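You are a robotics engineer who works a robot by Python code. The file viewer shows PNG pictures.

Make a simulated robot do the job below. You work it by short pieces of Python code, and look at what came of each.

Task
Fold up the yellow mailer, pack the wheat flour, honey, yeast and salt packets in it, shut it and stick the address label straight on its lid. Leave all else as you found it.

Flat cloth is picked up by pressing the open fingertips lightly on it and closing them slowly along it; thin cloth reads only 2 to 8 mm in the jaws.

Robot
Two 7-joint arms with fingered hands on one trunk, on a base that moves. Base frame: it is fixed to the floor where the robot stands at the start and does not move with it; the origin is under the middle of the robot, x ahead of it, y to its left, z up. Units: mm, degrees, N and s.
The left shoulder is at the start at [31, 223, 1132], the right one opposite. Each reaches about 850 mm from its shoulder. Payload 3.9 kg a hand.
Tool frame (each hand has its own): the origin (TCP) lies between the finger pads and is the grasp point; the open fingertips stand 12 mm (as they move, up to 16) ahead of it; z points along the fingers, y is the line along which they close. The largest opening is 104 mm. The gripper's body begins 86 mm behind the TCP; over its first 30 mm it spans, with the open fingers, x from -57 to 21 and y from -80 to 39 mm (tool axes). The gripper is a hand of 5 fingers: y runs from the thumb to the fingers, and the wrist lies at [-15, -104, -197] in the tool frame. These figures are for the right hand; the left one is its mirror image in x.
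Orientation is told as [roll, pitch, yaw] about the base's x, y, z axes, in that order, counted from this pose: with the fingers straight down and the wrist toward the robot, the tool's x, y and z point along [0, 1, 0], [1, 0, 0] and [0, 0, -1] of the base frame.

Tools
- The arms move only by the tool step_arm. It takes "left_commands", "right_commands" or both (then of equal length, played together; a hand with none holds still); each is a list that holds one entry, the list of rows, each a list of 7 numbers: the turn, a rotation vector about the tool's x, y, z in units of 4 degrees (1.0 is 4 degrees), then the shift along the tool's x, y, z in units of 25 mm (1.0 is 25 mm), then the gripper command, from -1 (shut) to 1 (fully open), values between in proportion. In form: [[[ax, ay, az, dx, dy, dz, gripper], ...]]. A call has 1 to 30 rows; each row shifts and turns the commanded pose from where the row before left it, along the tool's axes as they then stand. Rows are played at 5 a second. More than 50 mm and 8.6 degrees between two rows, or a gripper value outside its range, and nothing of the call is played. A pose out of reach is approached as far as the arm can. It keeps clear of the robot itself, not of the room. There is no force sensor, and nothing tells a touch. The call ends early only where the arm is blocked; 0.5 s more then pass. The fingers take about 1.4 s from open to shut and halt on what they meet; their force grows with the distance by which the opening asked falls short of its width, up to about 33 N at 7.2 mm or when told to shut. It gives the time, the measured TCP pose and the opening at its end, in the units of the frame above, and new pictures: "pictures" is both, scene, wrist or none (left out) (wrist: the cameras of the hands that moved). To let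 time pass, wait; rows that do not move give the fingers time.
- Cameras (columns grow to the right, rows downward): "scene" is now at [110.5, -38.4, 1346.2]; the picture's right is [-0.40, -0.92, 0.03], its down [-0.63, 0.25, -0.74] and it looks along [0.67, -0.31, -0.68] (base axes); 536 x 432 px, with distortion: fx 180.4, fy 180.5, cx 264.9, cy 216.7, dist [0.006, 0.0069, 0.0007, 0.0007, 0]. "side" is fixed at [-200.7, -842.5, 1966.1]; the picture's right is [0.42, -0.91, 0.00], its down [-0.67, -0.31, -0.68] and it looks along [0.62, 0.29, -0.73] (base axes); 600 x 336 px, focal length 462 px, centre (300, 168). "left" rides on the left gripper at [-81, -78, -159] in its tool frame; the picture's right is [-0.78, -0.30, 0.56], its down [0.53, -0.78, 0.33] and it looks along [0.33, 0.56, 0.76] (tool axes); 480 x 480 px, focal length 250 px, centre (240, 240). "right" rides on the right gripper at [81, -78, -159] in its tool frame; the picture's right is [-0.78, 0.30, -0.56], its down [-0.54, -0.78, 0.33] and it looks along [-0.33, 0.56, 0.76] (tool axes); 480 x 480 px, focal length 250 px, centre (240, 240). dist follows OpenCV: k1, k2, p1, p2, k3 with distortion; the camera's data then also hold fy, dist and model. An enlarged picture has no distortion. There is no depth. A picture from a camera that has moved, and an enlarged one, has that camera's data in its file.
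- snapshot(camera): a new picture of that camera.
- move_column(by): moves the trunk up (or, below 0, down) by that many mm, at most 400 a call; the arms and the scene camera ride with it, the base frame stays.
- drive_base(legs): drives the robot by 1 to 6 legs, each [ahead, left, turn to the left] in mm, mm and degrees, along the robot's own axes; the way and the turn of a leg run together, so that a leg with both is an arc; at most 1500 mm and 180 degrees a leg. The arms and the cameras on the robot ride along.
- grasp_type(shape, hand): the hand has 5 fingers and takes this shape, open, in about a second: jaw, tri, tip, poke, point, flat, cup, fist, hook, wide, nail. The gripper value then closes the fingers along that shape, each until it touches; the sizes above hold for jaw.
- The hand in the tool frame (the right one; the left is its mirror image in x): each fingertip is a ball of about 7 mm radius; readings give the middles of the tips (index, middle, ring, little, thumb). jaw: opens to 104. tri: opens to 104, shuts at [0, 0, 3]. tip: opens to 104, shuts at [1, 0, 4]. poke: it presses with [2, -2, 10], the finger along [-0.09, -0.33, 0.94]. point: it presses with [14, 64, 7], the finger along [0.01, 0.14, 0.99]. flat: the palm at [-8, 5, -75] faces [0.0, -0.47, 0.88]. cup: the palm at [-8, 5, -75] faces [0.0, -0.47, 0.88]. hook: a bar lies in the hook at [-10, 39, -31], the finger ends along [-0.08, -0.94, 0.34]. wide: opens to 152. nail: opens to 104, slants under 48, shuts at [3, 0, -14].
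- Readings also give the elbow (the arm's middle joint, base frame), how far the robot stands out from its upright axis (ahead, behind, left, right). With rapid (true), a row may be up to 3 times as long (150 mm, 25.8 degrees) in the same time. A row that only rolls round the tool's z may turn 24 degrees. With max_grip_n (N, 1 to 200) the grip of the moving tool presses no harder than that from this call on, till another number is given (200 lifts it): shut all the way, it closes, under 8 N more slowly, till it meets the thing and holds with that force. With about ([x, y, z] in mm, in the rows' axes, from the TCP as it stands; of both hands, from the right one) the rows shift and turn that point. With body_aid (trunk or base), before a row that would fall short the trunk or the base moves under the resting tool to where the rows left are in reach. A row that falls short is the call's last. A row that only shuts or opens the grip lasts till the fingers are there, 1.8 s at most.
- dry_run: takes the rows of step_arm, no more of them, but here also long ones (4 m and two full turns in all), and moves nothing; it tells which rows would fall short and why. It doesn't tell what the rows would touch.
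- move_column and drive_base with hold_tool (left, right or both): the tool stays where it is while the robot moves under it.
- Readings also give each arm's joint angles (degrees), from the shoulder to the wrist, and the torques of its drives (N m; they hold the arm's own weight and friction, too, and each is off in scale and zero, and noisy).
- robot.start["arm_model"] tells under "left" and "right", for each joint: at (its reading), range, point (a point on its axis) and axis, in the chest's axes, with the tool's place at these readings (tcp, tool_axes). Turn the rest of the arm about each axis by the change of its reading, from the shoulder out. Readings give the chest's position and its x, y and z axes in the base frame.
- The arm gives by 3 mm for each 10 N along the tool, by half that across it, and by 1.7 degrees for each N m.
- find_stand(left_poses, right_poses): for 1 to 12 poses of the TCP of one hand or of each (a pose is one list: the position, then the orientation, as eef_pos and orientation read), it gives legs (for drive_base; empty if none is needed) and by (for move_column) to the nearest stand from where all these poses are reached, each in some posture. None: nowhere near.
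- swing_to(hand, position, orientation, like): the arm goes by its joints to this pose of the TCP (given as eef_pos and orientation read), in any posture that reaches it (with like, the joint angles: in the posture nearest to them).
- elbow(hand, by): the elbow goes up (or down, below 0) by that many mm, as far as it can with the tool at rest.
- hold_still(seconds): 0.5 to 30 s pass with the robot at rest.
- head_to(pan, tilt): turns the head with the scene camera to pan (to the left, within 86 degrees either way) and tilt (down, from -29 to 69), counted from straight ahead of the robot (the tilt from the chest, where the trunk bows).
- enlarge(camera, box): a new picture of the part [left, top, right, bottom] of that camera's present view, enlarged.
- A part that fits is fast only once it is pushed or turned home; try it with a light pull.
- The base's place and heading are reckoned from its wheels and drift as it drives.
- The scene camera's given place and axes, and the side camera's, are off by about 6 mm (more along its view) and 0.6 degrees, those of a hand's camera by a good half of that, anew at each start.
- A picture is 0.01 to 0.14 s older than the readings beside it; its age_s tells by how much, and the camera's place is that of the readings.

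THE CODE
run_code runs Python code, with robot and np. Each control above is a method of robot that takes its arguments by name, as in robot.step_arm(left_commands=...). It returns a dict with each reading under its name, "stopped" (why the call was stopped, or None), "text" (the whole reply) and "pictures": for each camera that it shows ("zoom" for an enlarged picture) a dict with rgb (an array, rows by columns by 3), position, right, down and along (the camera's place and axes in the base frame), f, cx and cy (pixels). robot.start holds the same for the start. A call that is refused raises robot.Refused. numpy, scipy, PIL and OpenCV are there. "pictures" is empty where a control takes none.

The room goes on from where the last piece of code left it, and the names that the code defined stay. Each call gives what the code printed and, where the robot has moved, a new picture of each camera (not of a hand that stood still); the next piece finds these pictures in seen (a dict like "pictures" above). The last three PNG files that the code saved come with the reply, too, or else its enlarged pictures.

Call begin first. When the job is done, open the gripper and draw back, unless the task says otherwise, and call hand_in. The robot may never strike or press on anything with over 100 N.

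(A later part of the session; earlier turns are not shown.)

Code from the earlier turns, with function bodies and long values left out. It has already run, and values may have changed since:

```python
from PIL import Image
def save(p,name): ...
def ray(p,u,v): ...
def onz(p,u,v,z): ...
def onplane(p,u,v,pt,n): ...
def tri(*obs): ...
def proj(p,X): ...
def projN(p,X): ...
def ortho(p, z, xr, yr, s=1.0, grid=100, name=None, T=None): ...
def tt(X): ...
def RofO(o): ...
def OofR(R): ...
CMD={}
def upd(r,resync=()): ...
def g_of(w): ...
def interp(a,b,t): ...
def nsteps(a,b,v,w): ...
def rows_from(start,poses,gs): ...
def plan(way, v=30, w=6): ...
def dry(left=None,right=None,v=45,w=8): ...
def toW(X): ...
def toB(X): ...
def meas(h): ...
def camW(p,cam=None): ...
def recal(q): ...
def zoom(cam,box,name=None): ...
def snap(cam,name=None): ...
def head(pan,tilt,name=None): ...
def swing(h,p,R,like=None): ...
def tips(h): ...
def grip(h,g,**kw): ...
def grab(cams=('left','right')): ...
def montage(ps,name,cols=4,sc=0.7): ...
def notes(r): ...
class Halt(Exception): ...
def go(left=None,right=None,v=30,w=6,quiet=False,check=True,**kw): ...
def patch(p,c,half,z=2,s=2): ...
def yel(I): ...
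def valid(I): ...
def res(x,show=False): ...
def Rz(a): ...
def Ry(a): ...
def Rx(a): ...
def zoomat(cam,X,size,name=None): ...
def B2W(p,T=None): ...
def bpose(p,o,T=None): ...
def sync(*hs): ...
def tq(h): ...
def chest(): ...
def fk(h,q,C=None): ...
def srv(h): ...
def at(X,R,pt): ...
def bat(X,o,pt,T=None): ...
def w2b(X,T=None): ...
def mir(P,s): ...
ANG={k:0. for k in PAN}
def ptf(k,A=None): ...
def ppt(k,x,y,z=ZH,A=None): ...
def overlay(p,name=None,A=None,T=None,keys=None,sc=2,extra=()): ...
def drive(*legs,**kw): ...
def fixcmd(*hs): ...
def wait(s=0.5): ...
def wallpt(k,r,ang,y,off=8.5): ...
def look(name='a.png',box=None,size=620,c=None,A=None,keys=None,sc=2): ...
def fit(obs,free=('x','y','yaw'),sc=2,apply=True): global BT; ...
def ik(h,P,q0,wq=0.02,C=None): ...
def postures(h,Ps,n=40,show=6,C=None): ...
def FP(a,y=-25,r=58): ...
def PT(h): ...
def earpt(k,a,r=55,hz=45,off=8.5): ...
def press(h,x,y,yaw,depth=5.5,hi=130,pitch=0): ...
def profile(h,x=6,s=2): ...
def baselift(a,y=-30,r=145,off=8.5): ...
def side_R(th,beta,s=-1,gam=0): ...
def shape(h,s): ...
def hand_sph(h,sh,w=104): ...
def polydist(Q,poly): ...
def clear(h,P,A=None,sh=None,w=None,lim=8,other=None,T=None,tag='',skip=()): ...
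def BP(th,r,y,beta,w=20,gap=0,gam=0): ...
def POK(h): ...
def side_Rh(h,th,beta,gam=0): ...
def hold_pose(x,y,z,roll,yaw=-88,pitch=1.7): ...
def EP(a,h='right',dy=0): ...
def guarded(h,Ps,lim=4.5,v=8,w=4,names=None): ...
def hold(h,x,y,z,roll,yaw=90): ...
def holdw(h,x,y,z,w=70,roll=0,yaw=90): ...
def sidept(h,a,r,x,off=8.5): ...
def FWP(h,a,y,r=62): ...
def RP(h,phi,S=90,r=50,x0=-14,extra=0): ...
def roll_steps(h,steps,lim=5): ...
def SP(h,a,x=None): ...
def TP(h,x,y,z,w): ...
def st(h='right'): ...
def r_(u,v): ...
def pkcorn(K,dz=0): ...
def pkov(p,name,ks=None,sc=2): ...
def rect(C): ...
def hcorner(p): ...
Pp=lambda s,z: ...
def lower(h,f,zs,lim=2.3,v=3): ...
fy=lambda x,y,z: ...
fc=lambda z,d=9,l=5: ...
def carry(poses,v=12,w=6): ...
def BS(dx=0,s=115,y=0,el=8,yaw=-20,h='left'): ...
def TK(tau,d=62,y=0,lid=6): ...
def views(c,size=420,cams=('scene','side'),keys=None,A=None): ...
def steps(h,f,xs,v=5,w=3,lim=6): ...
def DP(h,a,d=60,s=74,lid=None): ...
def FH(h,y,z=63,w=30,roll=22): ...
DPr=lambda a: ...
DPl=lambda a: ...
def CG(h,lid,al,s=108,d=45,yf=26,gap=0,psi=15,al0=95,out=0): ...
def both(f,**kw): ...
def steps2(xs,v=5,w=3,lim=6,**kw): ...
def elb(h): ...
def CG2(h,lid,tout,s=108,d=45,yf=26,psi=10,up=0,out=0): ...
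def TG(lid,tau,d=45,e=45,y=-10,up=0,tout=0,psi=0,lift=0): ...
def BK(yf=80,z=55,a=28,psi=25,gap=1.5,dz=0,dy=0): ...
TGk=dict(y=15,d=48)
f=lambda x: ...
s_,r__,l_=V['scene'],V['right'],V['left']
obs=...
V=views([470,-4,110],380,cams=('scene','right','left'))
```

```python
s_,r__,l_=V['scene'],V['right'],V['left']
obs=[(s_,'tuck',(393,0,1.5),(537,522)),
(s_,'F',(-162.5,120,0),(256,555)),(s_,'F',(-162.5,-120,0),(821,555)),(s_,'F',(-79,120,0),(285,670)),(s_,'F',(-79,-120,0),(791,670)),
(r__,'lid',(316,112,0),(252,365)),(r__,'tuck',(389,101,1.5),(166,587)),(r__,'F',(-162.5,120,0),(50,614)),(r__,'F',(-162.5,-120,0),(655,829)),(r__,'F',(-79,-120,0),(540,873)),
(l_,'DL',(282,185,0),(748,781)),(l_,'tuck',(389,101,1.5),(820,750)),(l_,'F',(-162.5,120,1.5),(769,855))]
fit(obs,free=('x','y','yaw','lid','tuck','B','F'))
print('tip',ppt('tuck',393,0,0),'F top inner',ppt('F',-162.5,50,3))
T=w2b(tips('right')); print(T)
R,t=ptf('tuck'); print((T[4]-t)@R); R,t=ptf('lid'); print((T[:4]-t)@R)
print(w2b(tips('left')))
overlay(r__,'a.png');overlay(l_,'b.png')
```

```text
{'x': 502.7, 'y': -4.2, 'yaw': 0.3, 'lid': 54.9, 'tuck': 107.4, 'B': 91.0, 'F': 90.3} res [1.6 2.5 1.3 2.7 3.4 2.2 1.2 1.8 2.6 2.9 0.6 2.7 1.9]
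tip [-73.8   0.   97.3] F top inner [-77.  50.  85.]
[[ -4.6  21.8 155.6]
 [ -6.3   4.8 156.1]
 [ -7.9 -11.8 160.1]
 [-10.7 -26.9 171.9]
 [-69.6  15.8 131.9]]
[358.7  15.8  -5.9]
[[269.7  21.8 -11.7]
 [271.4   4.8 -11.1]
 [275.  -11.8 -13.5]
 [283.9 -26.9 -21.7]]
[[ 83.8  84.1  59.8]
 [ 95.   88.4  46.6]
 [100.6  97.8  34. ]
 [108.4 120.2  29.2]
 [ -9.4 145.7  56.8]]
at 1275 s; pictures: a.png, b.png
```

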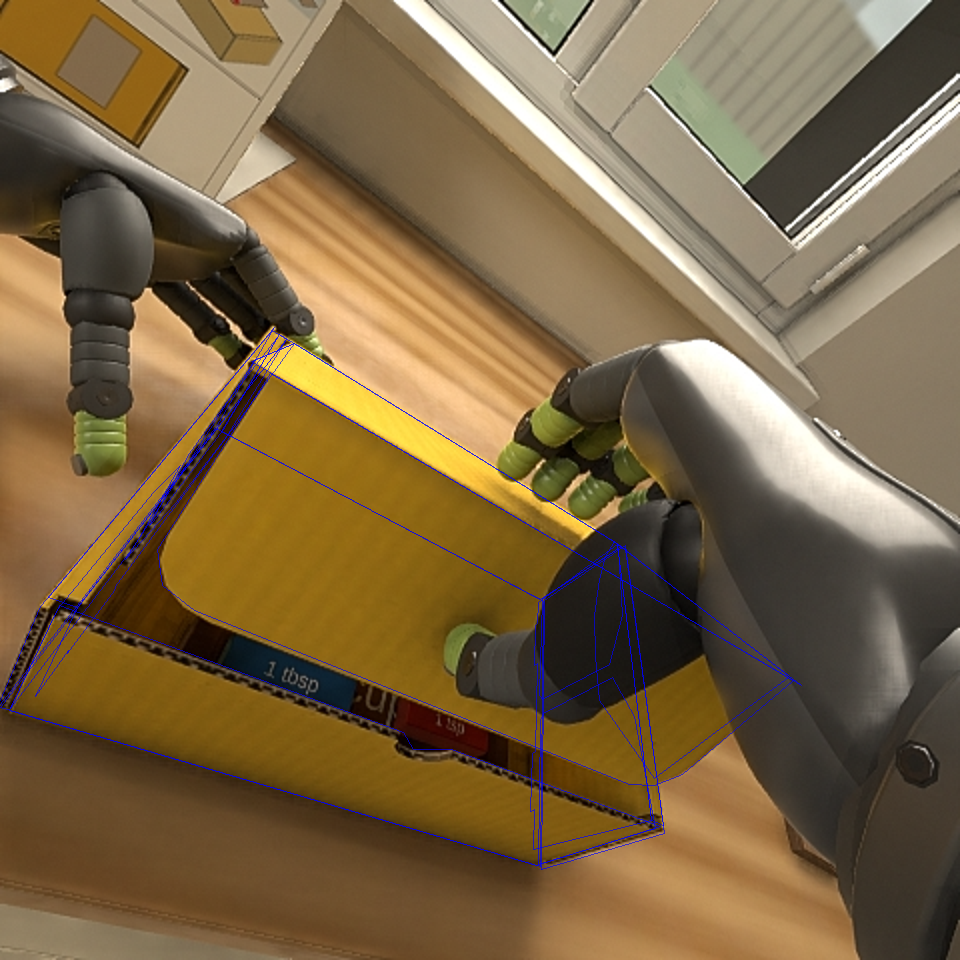

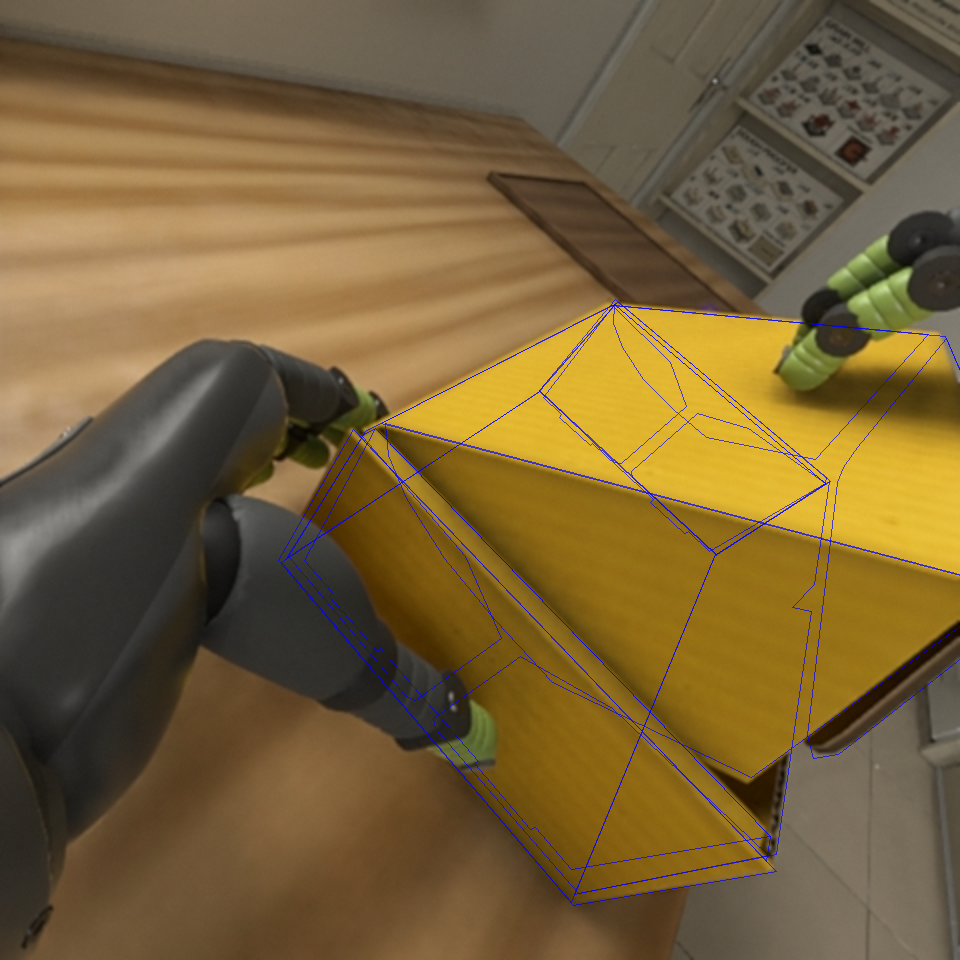

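```python
TGk=dict(y=15,d=43)
steps('right',f,[(55,110),(56,113),(58.5,113),(61,113)],v=2.5,w=2)
V=views([470,-4,100],380,cams=('scene','right','left'))
```

```text
(55, 110) [-0.7  0.6 -0.6] [14.2  0.7  6.1 -0.7 -1.1 -0.1  0.1] | other [2.  2.5 1.7] [17.4 -0.8  2.1  7.2]
(56, 113) [-0.7  0.5  0.9] [14.3  0.3  5.6 -0.7 -0.8 -0.1  0.1] | other [1.8 2.6 1.9] [17.3 -0.5  2.   7. ]
(58.5, 113) [0.4 0.5 1.2] [13.8 -0.   6.3 -0.3 -0.8 -0.   0.1] | other [1.7 2.  1.8] [17.2 -0.6  2.1  7.2]
(61, 113) [-0.8 -0.   0.6] [14.2  0.6  6.1 -0.9 -1.2 -0.   0.1] | other [1.8 2.7 1.3] [17.5 -0.5  2.3  6.8]
at 1279 s; pictures: scene, right, side, a.png, b.png, c.png
```

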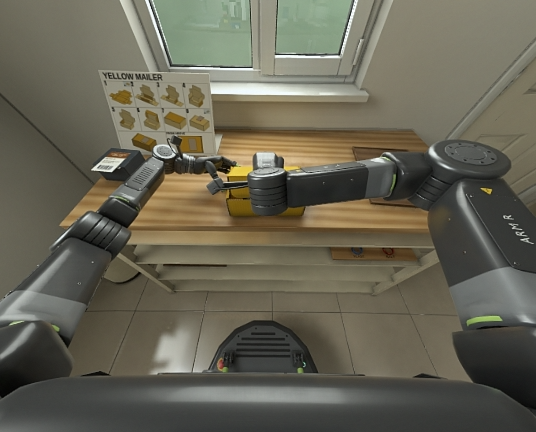

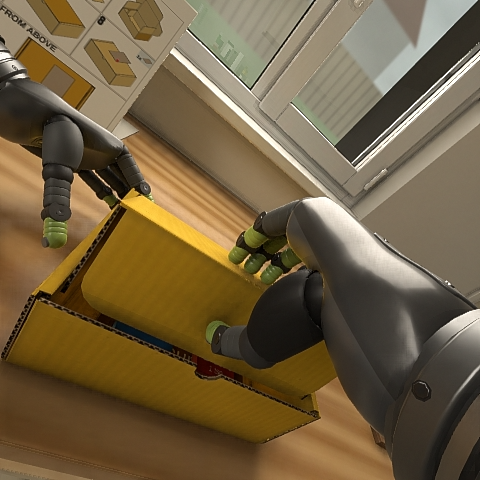

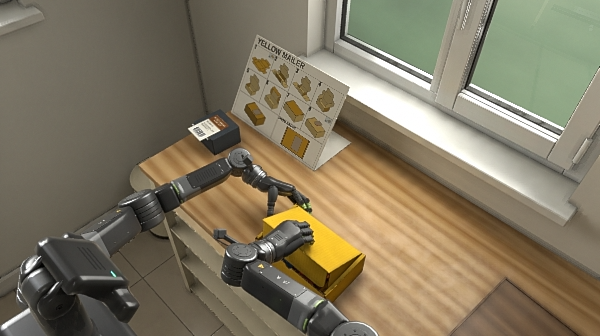

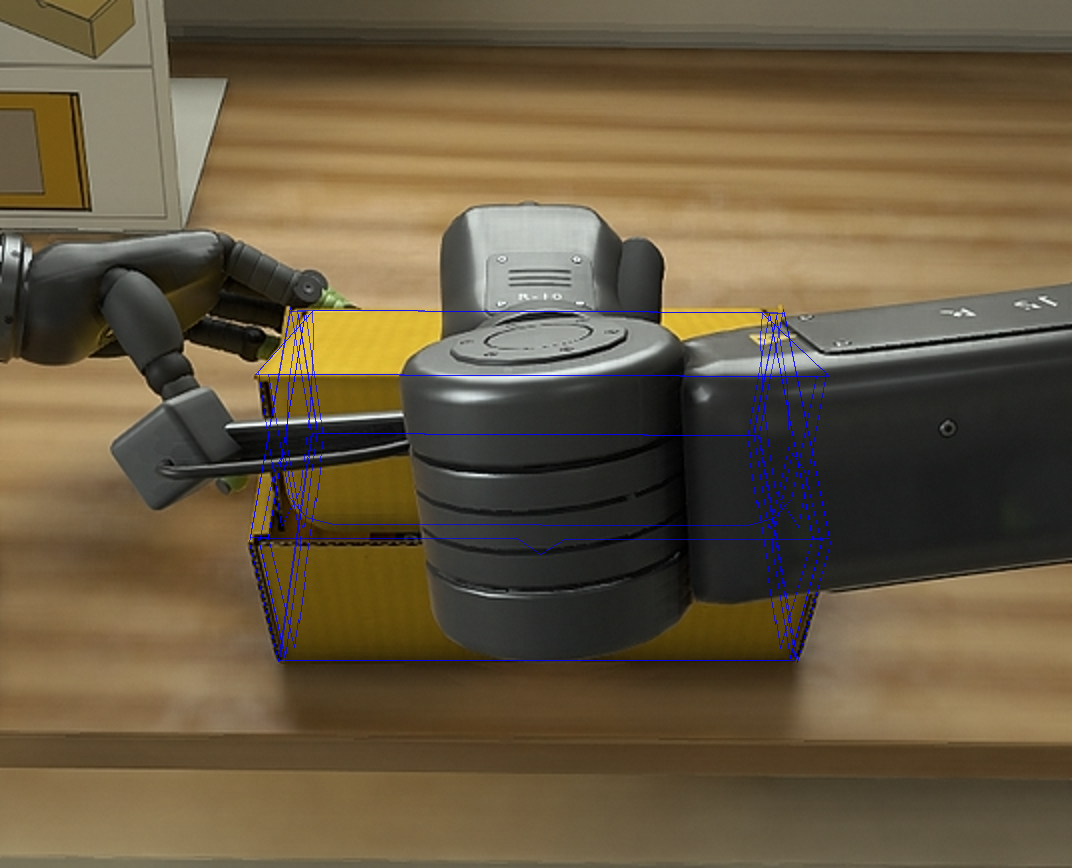

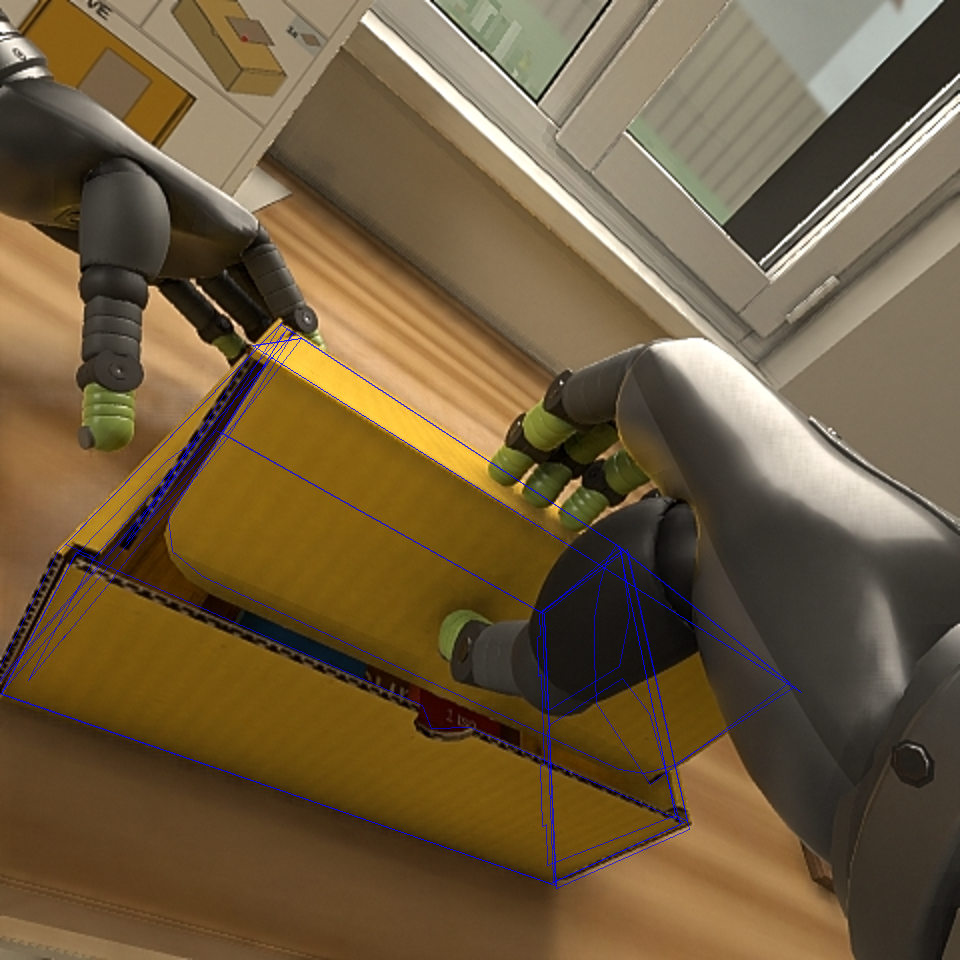

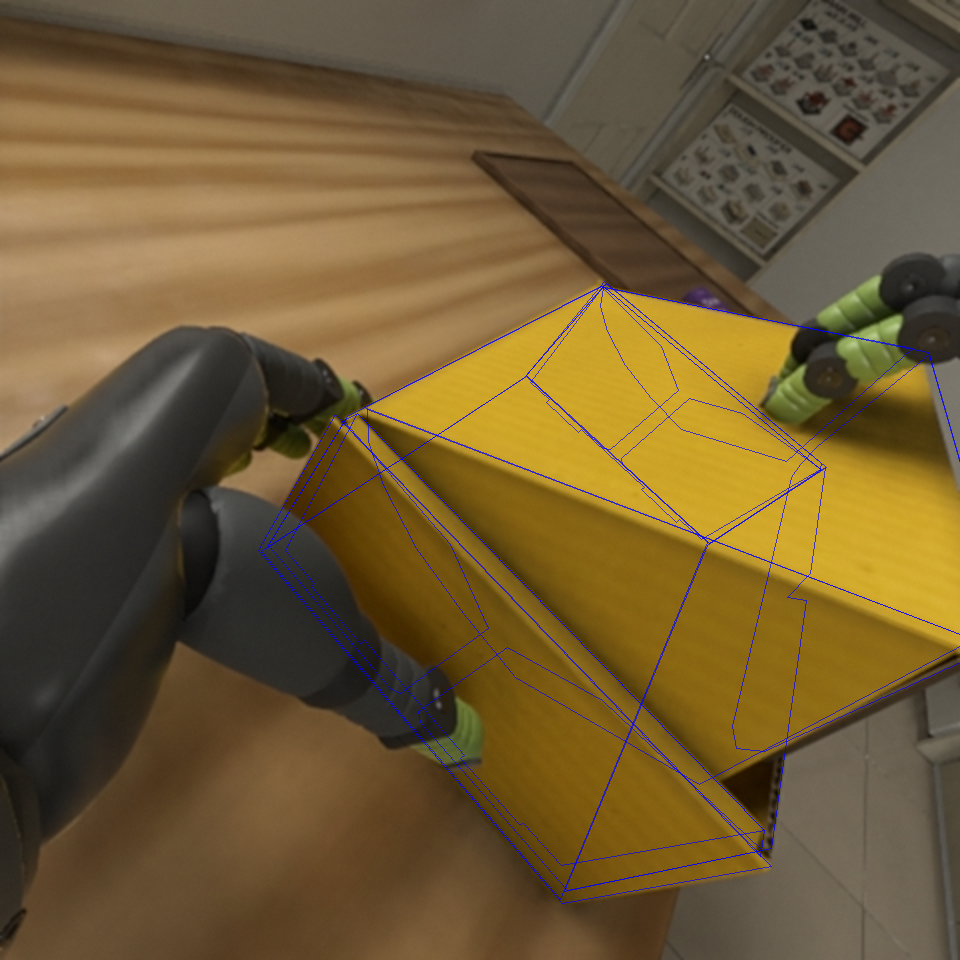

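```python
for x in [(64,111),(66.5,109)]:
    P,A=TG(*x,**TGk); print(x,ppt('tuck',393,0,0,A)); clear('right',P,A,lim=12,skip=('lid','tuck'))
steps('right',f,[(64,111),(66.5,109)],v=2.5,w=2)
for t in (5,12,22):
    P,A=TG(66.5,109,tout=t,**TGk); clear('right',P,A,lim=8,skip=('lid','tuck'))
    go(right=P,v=3,w=2)
V=views([470,-4,100],380,cams=('scene','right','left'))
```

```text
(64, 111) [-69.3   0.   72.7]
 {}
(66.5, 109) [-71.3   0.   66.5]
 {'thtip/F': 7.5}
(64, 111) [0.2 0.4 1.2] [13.6  0.4  5.9 -0.2 -1.  -0.3  0.1] | other [2.1 2.7 1.4] [17.2 -0.6  2.3  7.1]
(66.5, 109) [-0.6  0.2  0.3] [13.9  0.8  6.  -0.  -1.  -0.2  0. ] | other [1.7 2.8 1.2] [17.9 -0.6  2.3  6.9]
 {'thtip/F': 7.7}
right at [451.5  10.4 120.6] [  0.  -28.4   0.4] err [ 1.1 -0.   0.5] ang 0.3 w 52.9
 {}
right at [448.7   9.7 120.8] [ -0.3 -25.3   0.6] err [ 1.6 -0.7  0.4] ang 0.3 w 58.6
 {}
right at [443.5  11.7 121.3] [  0.  -22.2   0.5] err [1.2 1.3 0.5] ang 0.3 w 68.4
at 1284 s; pictures: scene, right, side, a.png, b.png, c.png
```

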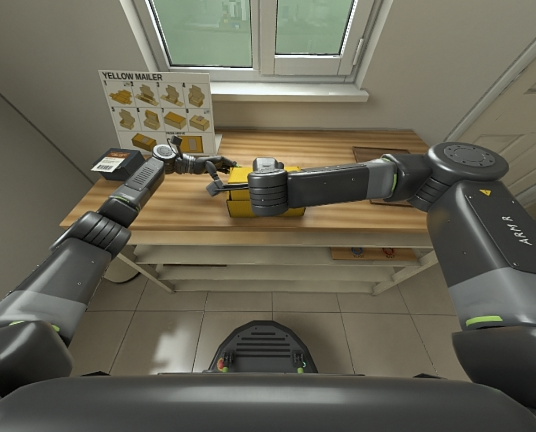

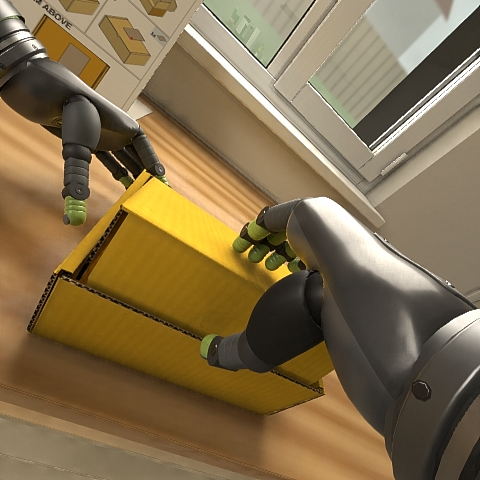

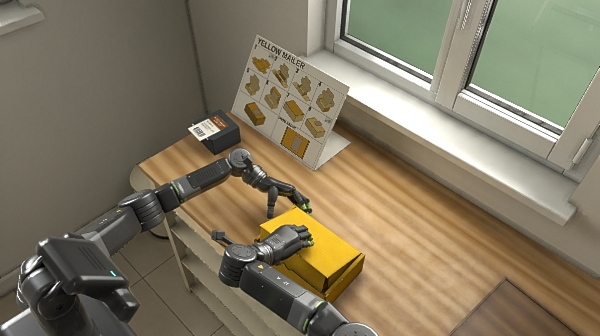

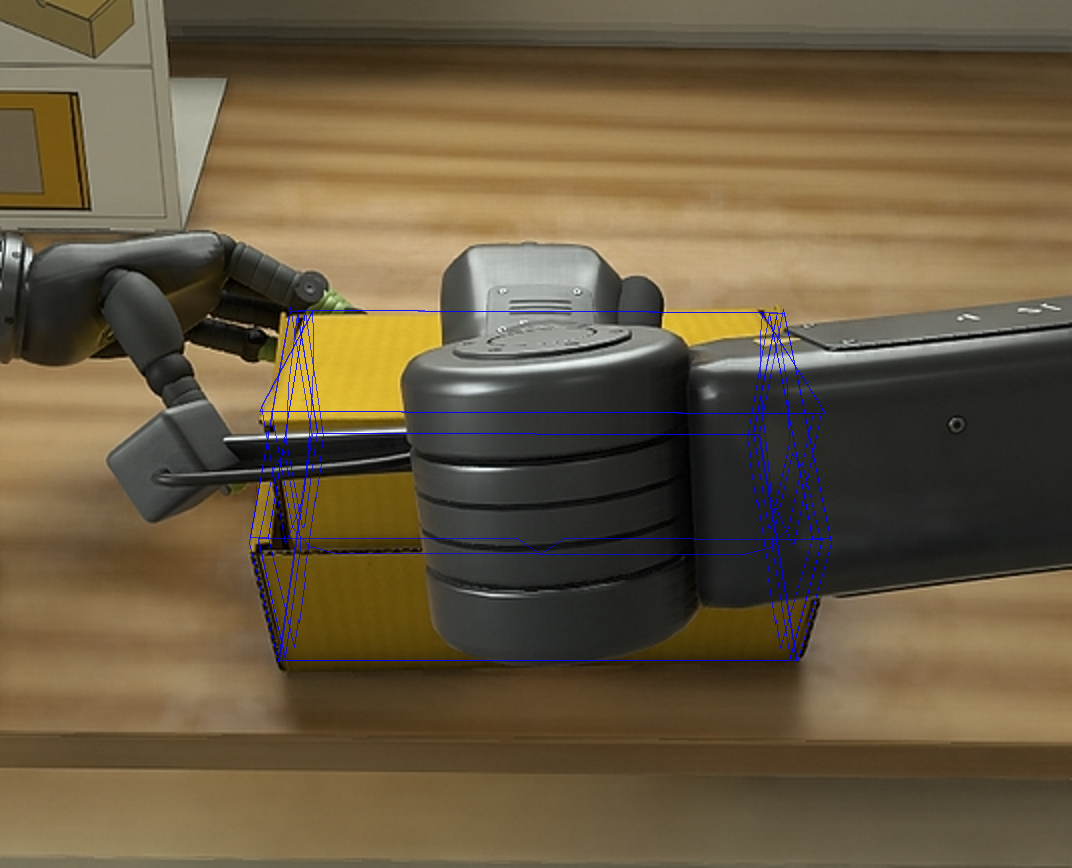

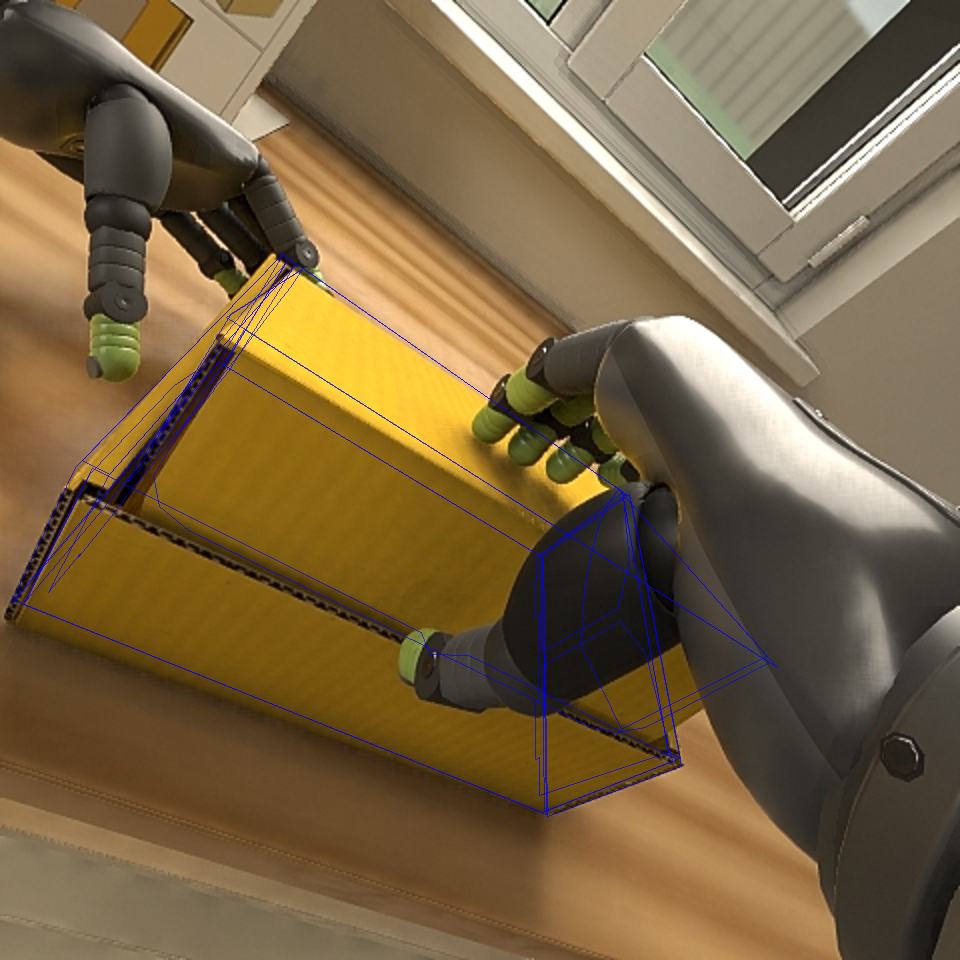

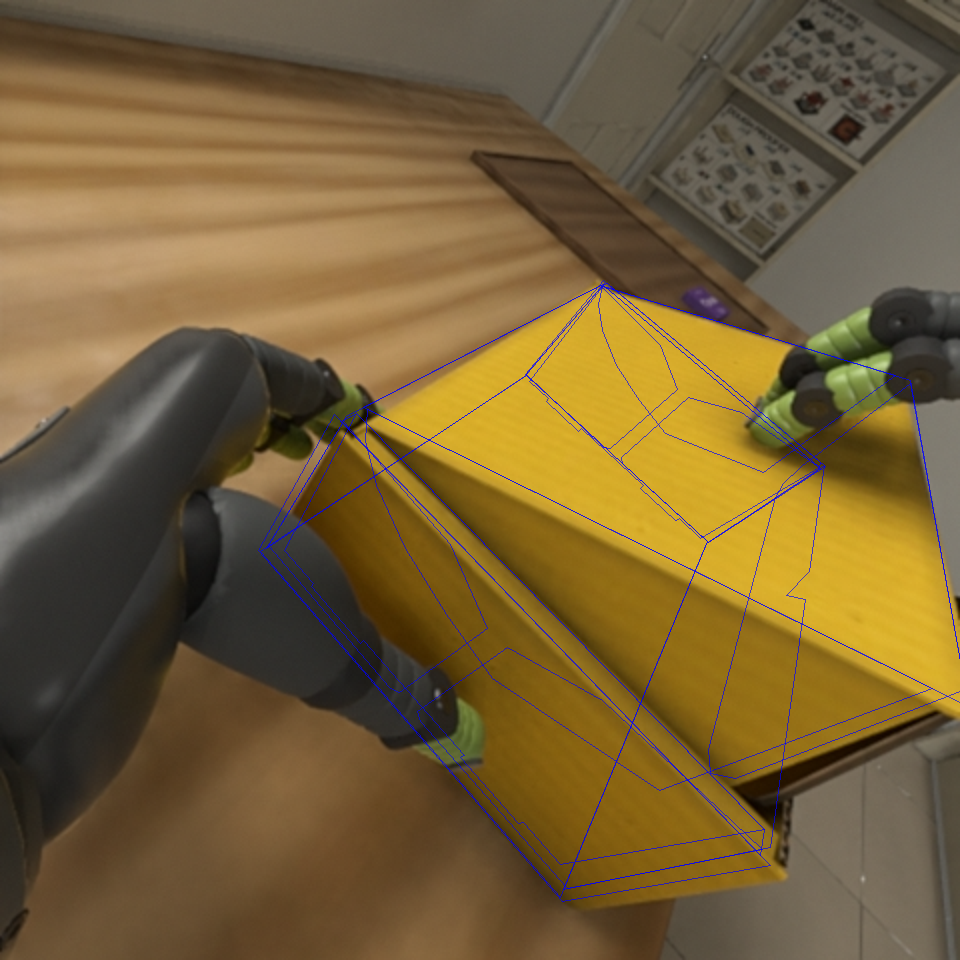

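```python
BT=(Rz(1.3),np.array([500.8,-4.5,0.]))
def LPz(lid,e=43,y=15,up=0,pitch=-20,w=80):
    A={**ANG,'lid':lid,'B':91}; A['tuck']=min(109,90+max(0,89-lid)*0.7)
    fpt=ppt('lid',316-e,y,-6.5-up,A)
    return bat(fpt,[0,pitch,0],[0,w/2+7.5,3.3])+(g_of(w),),A
print(LPz(66.5)[0][0],CMD['right'][0])
steps('right',lambda l:LPz(l),[66.5,70,74,78,82,85],v=3,w=2,lim=5)
V=views([490,-4,80],380,cams=('side','right','left'))
```

```text
[432.3   8.9 120.9] [442.3  10.4 120.8]
66.5 [-0.1 -0.7 -0.2] [14.8  0.3  6.6 -0.1 -0.8 -0.2  0. ] | other [1.3 1.2 0.9] [18.1 -0.3  2.7  6.3]
70 [ 1.8 -0.6  1.7] [13.   0.1  5.5  0.3 -0.3 -0.   0. ] | other [1.3 1.2 0.8] [18.4 -0.5  2.8  6. ]
74 [-0.2  0.  -1.5] [13.   0.5  5.5  0.5 -0.5  0.1  0. ] | other [1.3 1.2 0.9] [18.1  0.3  2.8  6.2]
78 [ 1.8 -0.1  0.1] [13.2 -0.4  5.7  0.8 -0.5 -0.1  0.1] | other [1.2 1.2 0.9] [18.3 -0.5  2.6  6.3]
82 [1.9 0.6 0.2] [13.2 -0.4  5.7  0.4 -0.7  0.   0.1] | other [1.1 0.9 0.6] [18.7  0.3  2.5  6.4]
85 [1.6 0.1 0.4] [13.2  0.4  5.7  0.6 -0.5  0.1  0. ] | other [1.2 1.1 1. ] [18.1  0.1  2.7  6.2]
at 1290 s; pictures: scene, right, side, a.png, b.png, c.png
```

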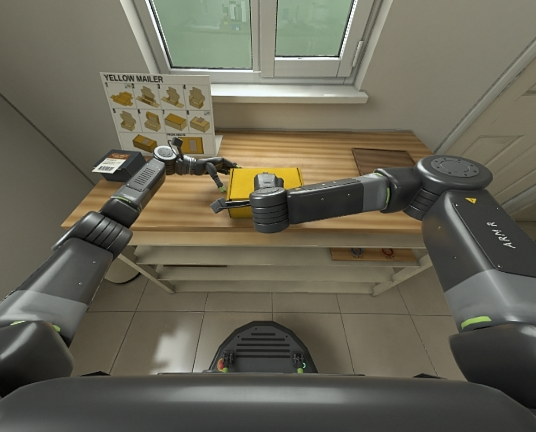

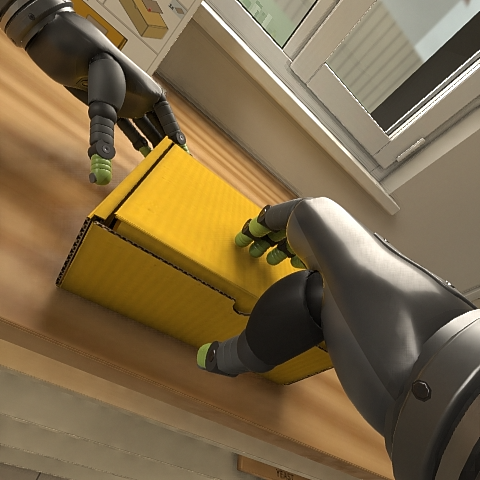

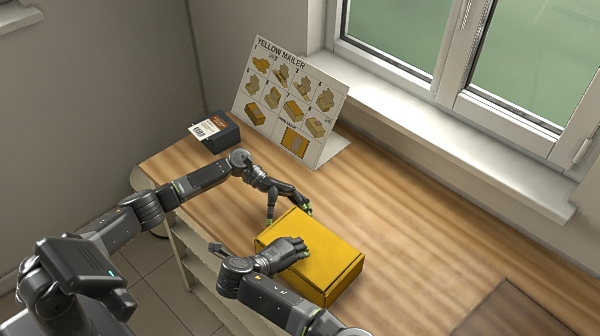

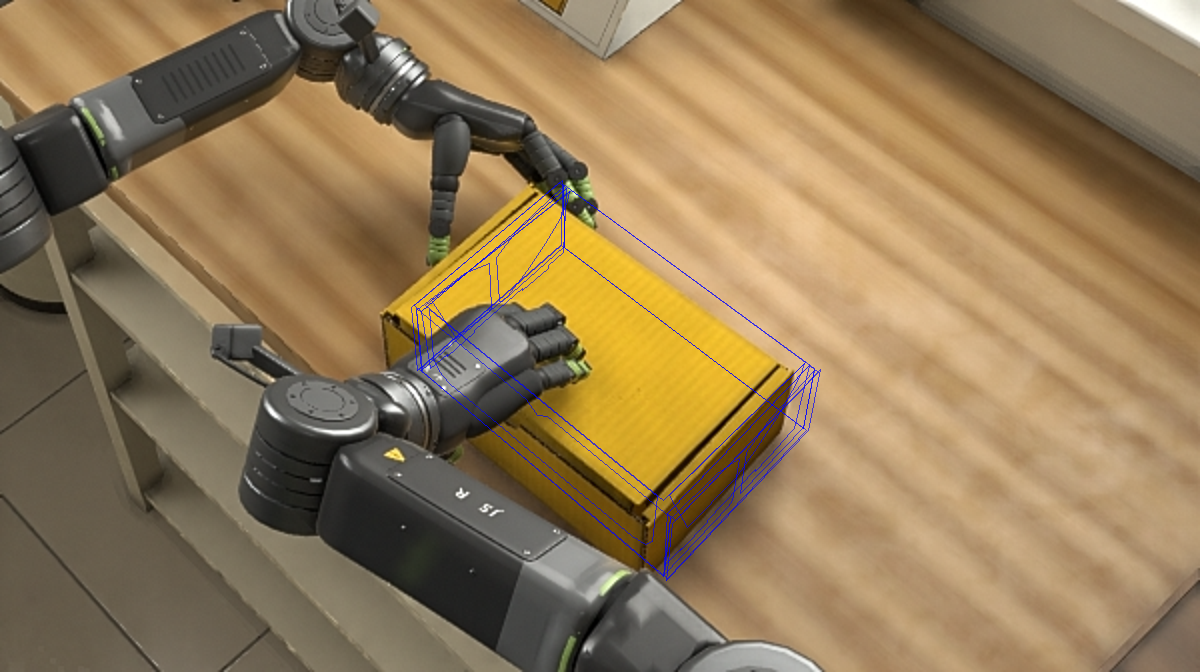

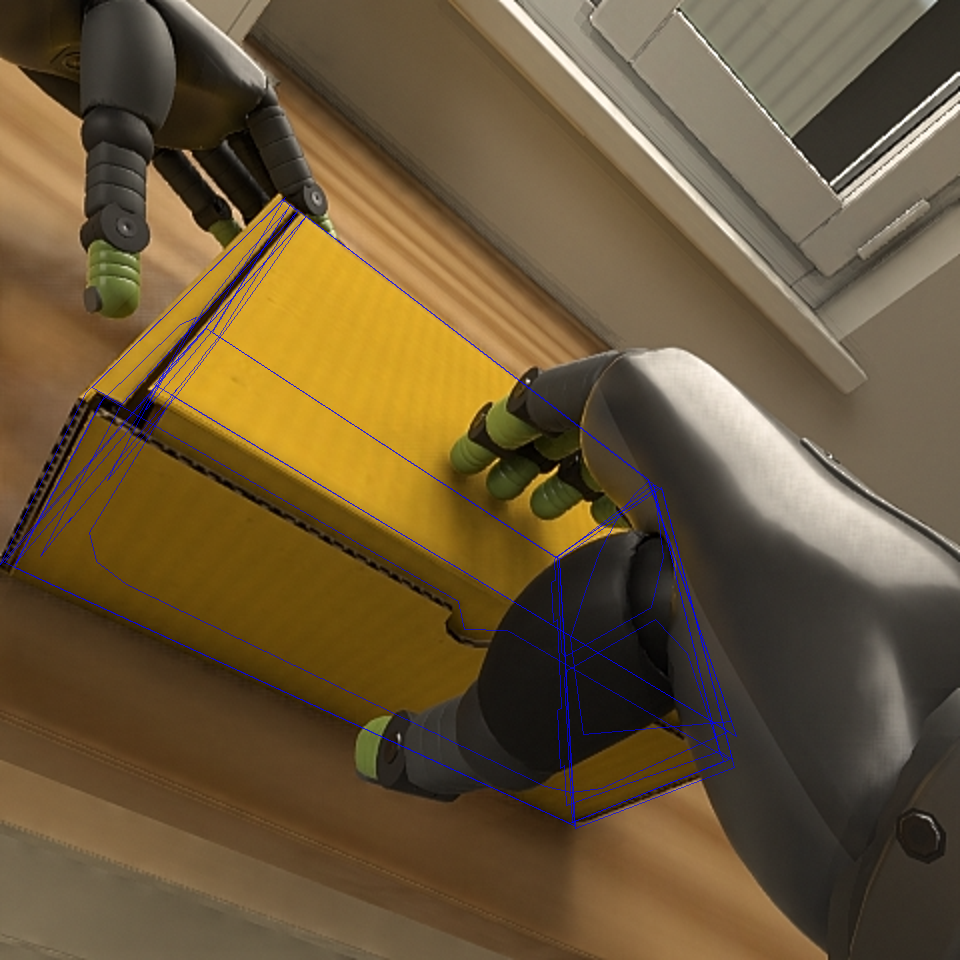

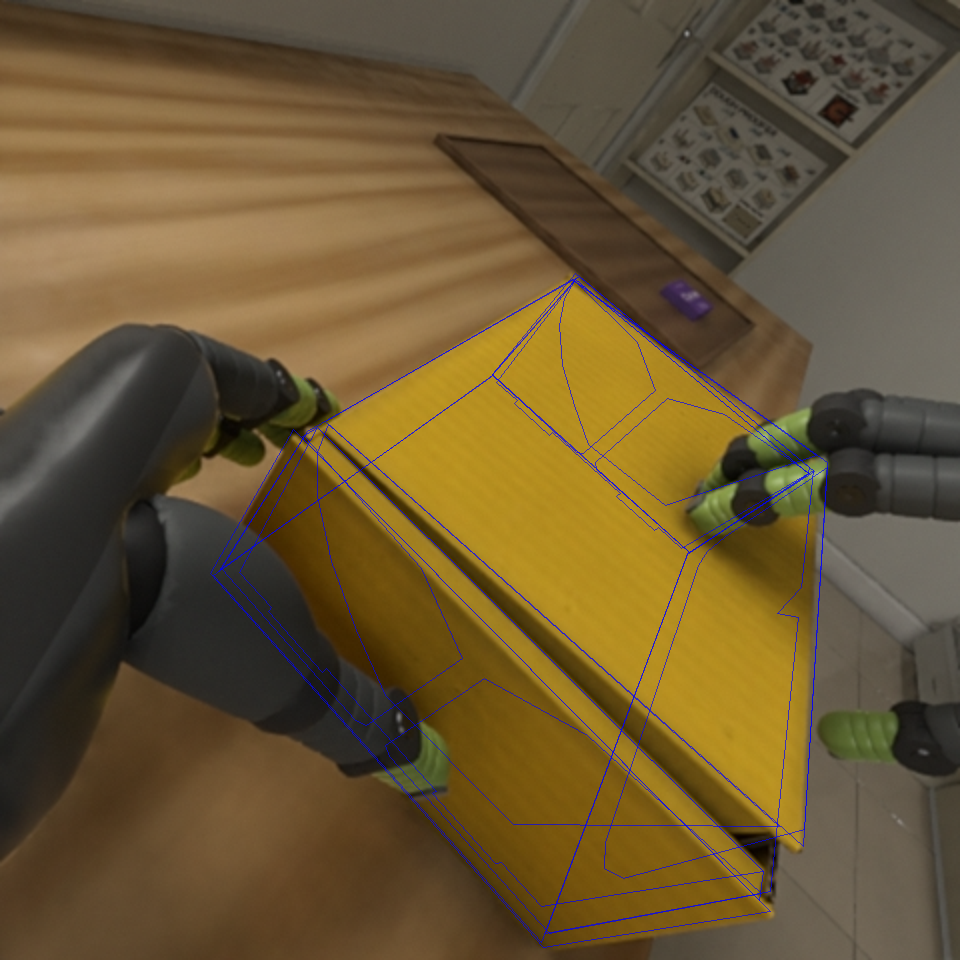

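```python
steps('right',lambda l:LPz(l),[87,88.5,90,91.5,93],v=2,w=2,lim=3.5)
print(w2b(tips('right')))
V=views([490,-4,80],380,cams=('side','right','left'),keys=[])
```

```text
87 [ 2.8 -0.7  0.6] [13.   0.9  5.2  0.7 -0.6 -0.2  0.1] | other [1.2 1.2 0.9] [18.1  0.   2.6  6.3]
88.5 [ 1.8 -0.5  0.6] [12.8  0.3  5.4  0.8 -0.5 -0.3  0. ] | other [1.3 1.2 0.8] [18.1  0.1  2.8  6.6]
90 [2.3 0.1 1.9] [12.8  0.7  5.4  1.2 -0.5  0.1  0. ] | other [1.3 1.2 0.9] [18.2 -0.   2.6  6. ]
91.5 [0.9 0.5 3.4] [11.6 -0.5  4.5  0.6  0.1  0.3  0.1] | other [0.  0.7 0.8] [18.6 -0.3  2.7  5.9]
LOAD
[[ -33.6   21.9   89.6]
 [ -33.9    4.4   89.9]
 [ -34.1  -12.9   94.5]
 [ -39.   -27.   108.6]
 [-123.5   15.7   57.7]]
at 1293 s; pictures: scene, right, side, a.png, b.png, c.png
```

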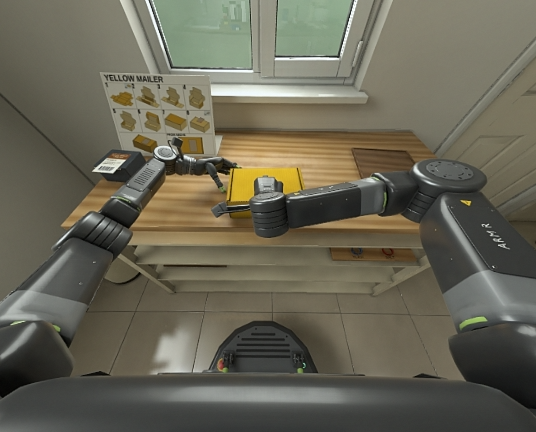

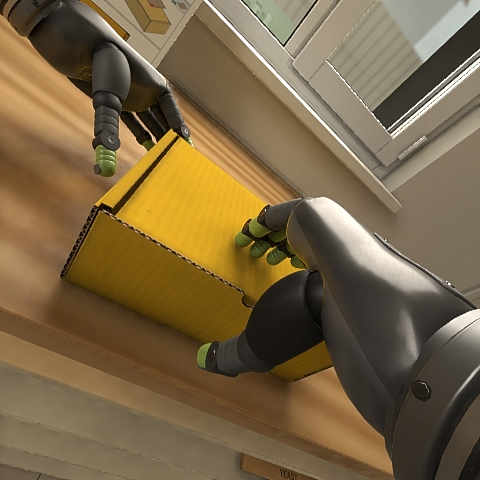

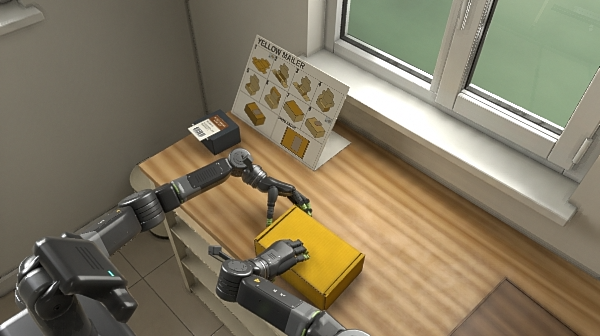

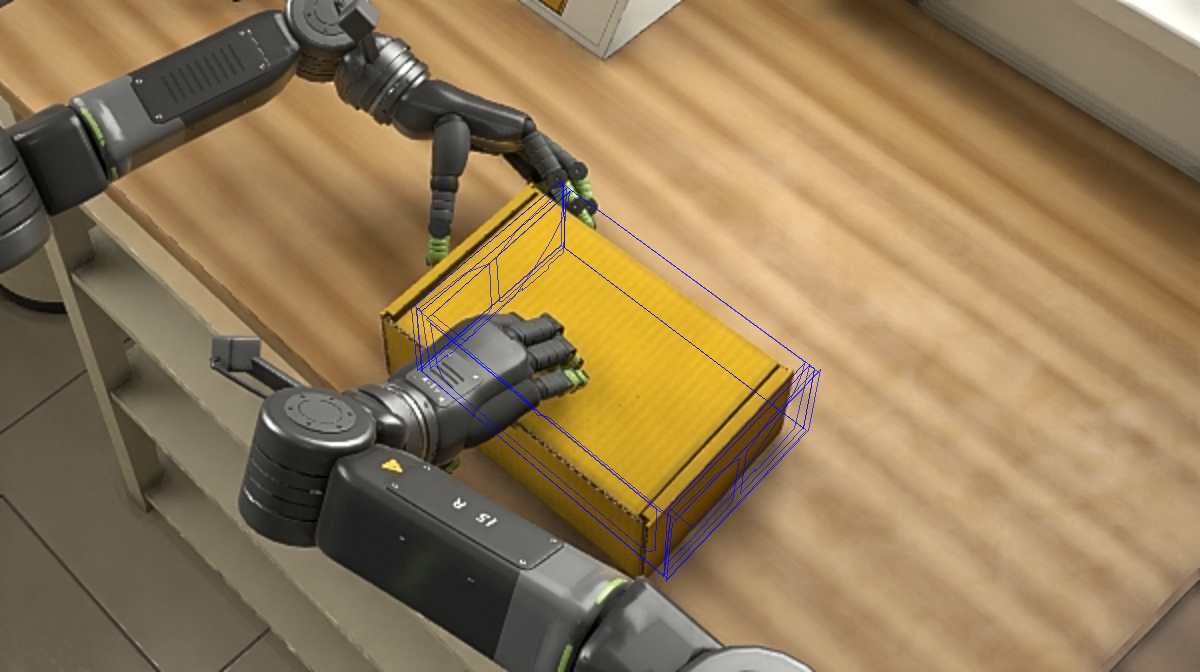

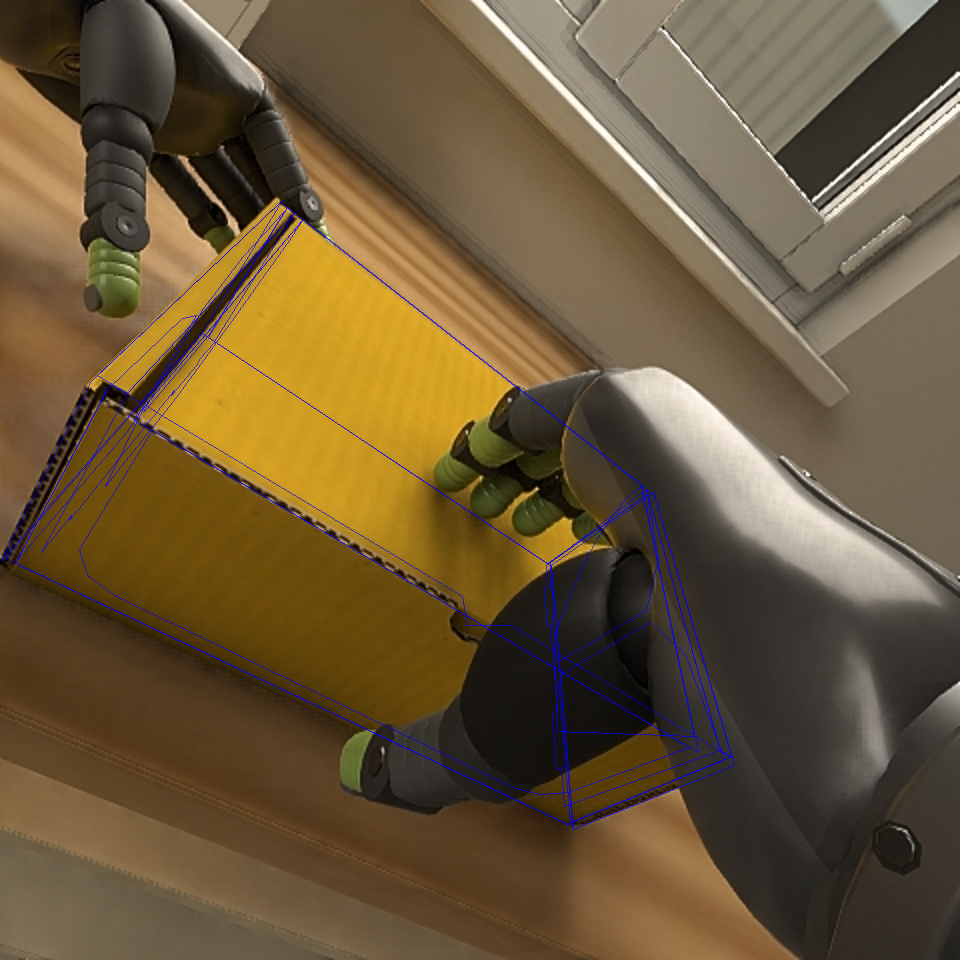

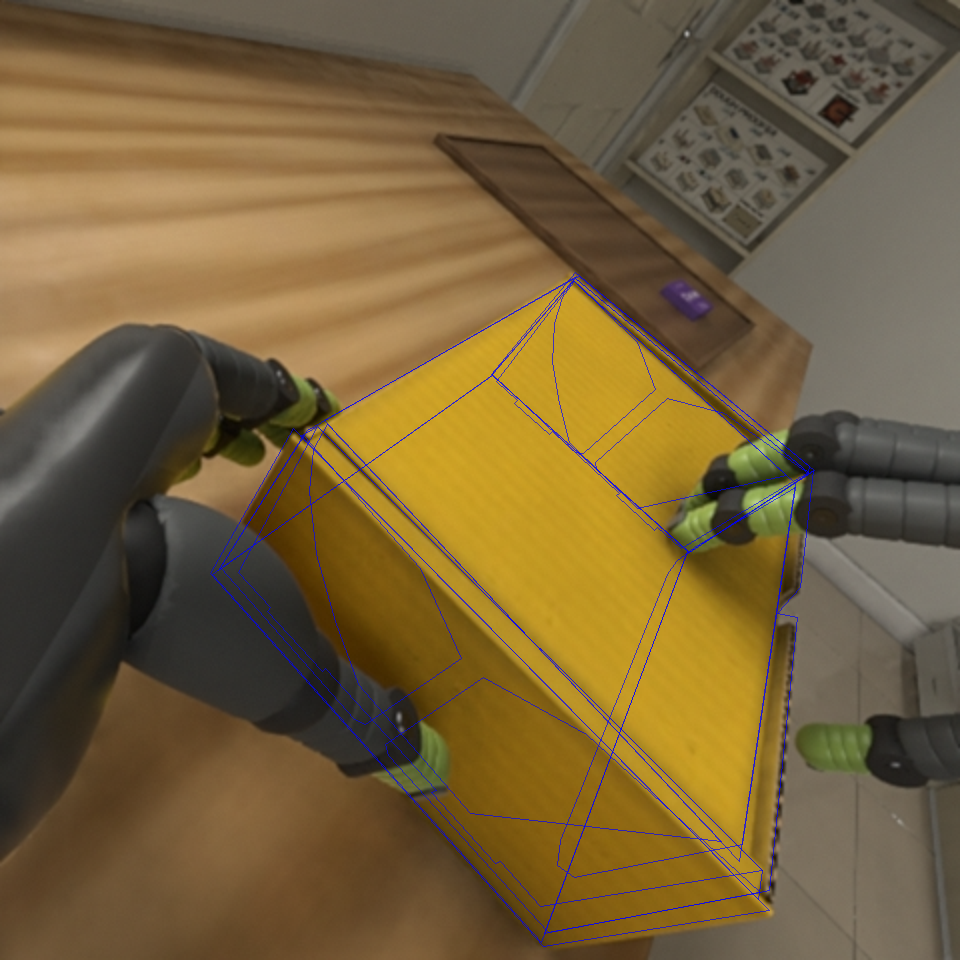

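```python
go(right=LPz(89,up=8)[0],v=3); go(right=LPz(89,up=60)[0],v=15)
p=CMD['left']
go(left=[(p[0]+[10,6,0],p[1]),(p[0]+[12,55,15],p[1]),(p[0]+[0,90,110],p[1])],v=12)
dry(right=[at([430,-230,230],[25,-25,25],[0,0,0])])
go(right=at([430,-230,230],[25,-25,25],[0,0,0]),v=25)
wait(2)
ANG.update(lid=89,tuck=90,B=91)
V={c:zoomat(c,[500,-4,60],340 if c!='side' else 400) for c in ('scene','left','right')}
for c,n in zip(V,('a.png','b.png','c.png')): Image.fromarray(V[c]['rgb']).resize((V[c]['rgb'].shape[1]*2,V[c]['rgb'].shape[0]*2),Image.LANCZOS).save(n)
```

```text
right at [421.7  10.2  87.3] [ -0.2 -20.    0.9] err [0.9 1.6 0.5] ang 0.5 w 80.0
right at [420.6   8.2 138.5] [ -0.2 -20.1   1. ] err [-0.2 -0.5 -0.3] ang 0.4 w 80.0
left at [543.3 202.6 167.9] [-62.   -0.1 -30.1] err [0.9 2.2 2.4] ang 0.2 w 102.8
Traceback (most recent call last):
  File "code198", line 4, in <module>
    dry(right=[at([430,-230,230],[25,-25,25],[0,0,0])])
    ~~~^^^^^^^^^^^^^^^^^^^^^^^^^^^^^^^^^^^^^^^^^^^^^^^^
  File "code9", line 55, in dry
    a={h+'_commands':[rows_from(CMD[h],[(np.array(x[0],float),x[1]) for x in way[h]],[GR[h]]*len(way[h]))] for h in hs}
                      ~~~~~~~~~^^^^^^^^^^^^^^^^^^^^^^^^^^^^^^^^^^^^^^^^^^^^^^^^^^^^^^^^^^^^^^^^^^^^^^^^^^
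  File "code9", line 20, in rows_from
    w=np.degrees(Rot.from_matrix(c[1].T@P[1]).as_rotvec())/4
                 ~~~~~~~~~~~~~~~^^^^^^^^^^^^^
ValueError: Expected `matrix` to have shape (3, 3) or (N, 3, 3), got (3,)
at 1300 s; pictures: scene, right, left, side
```

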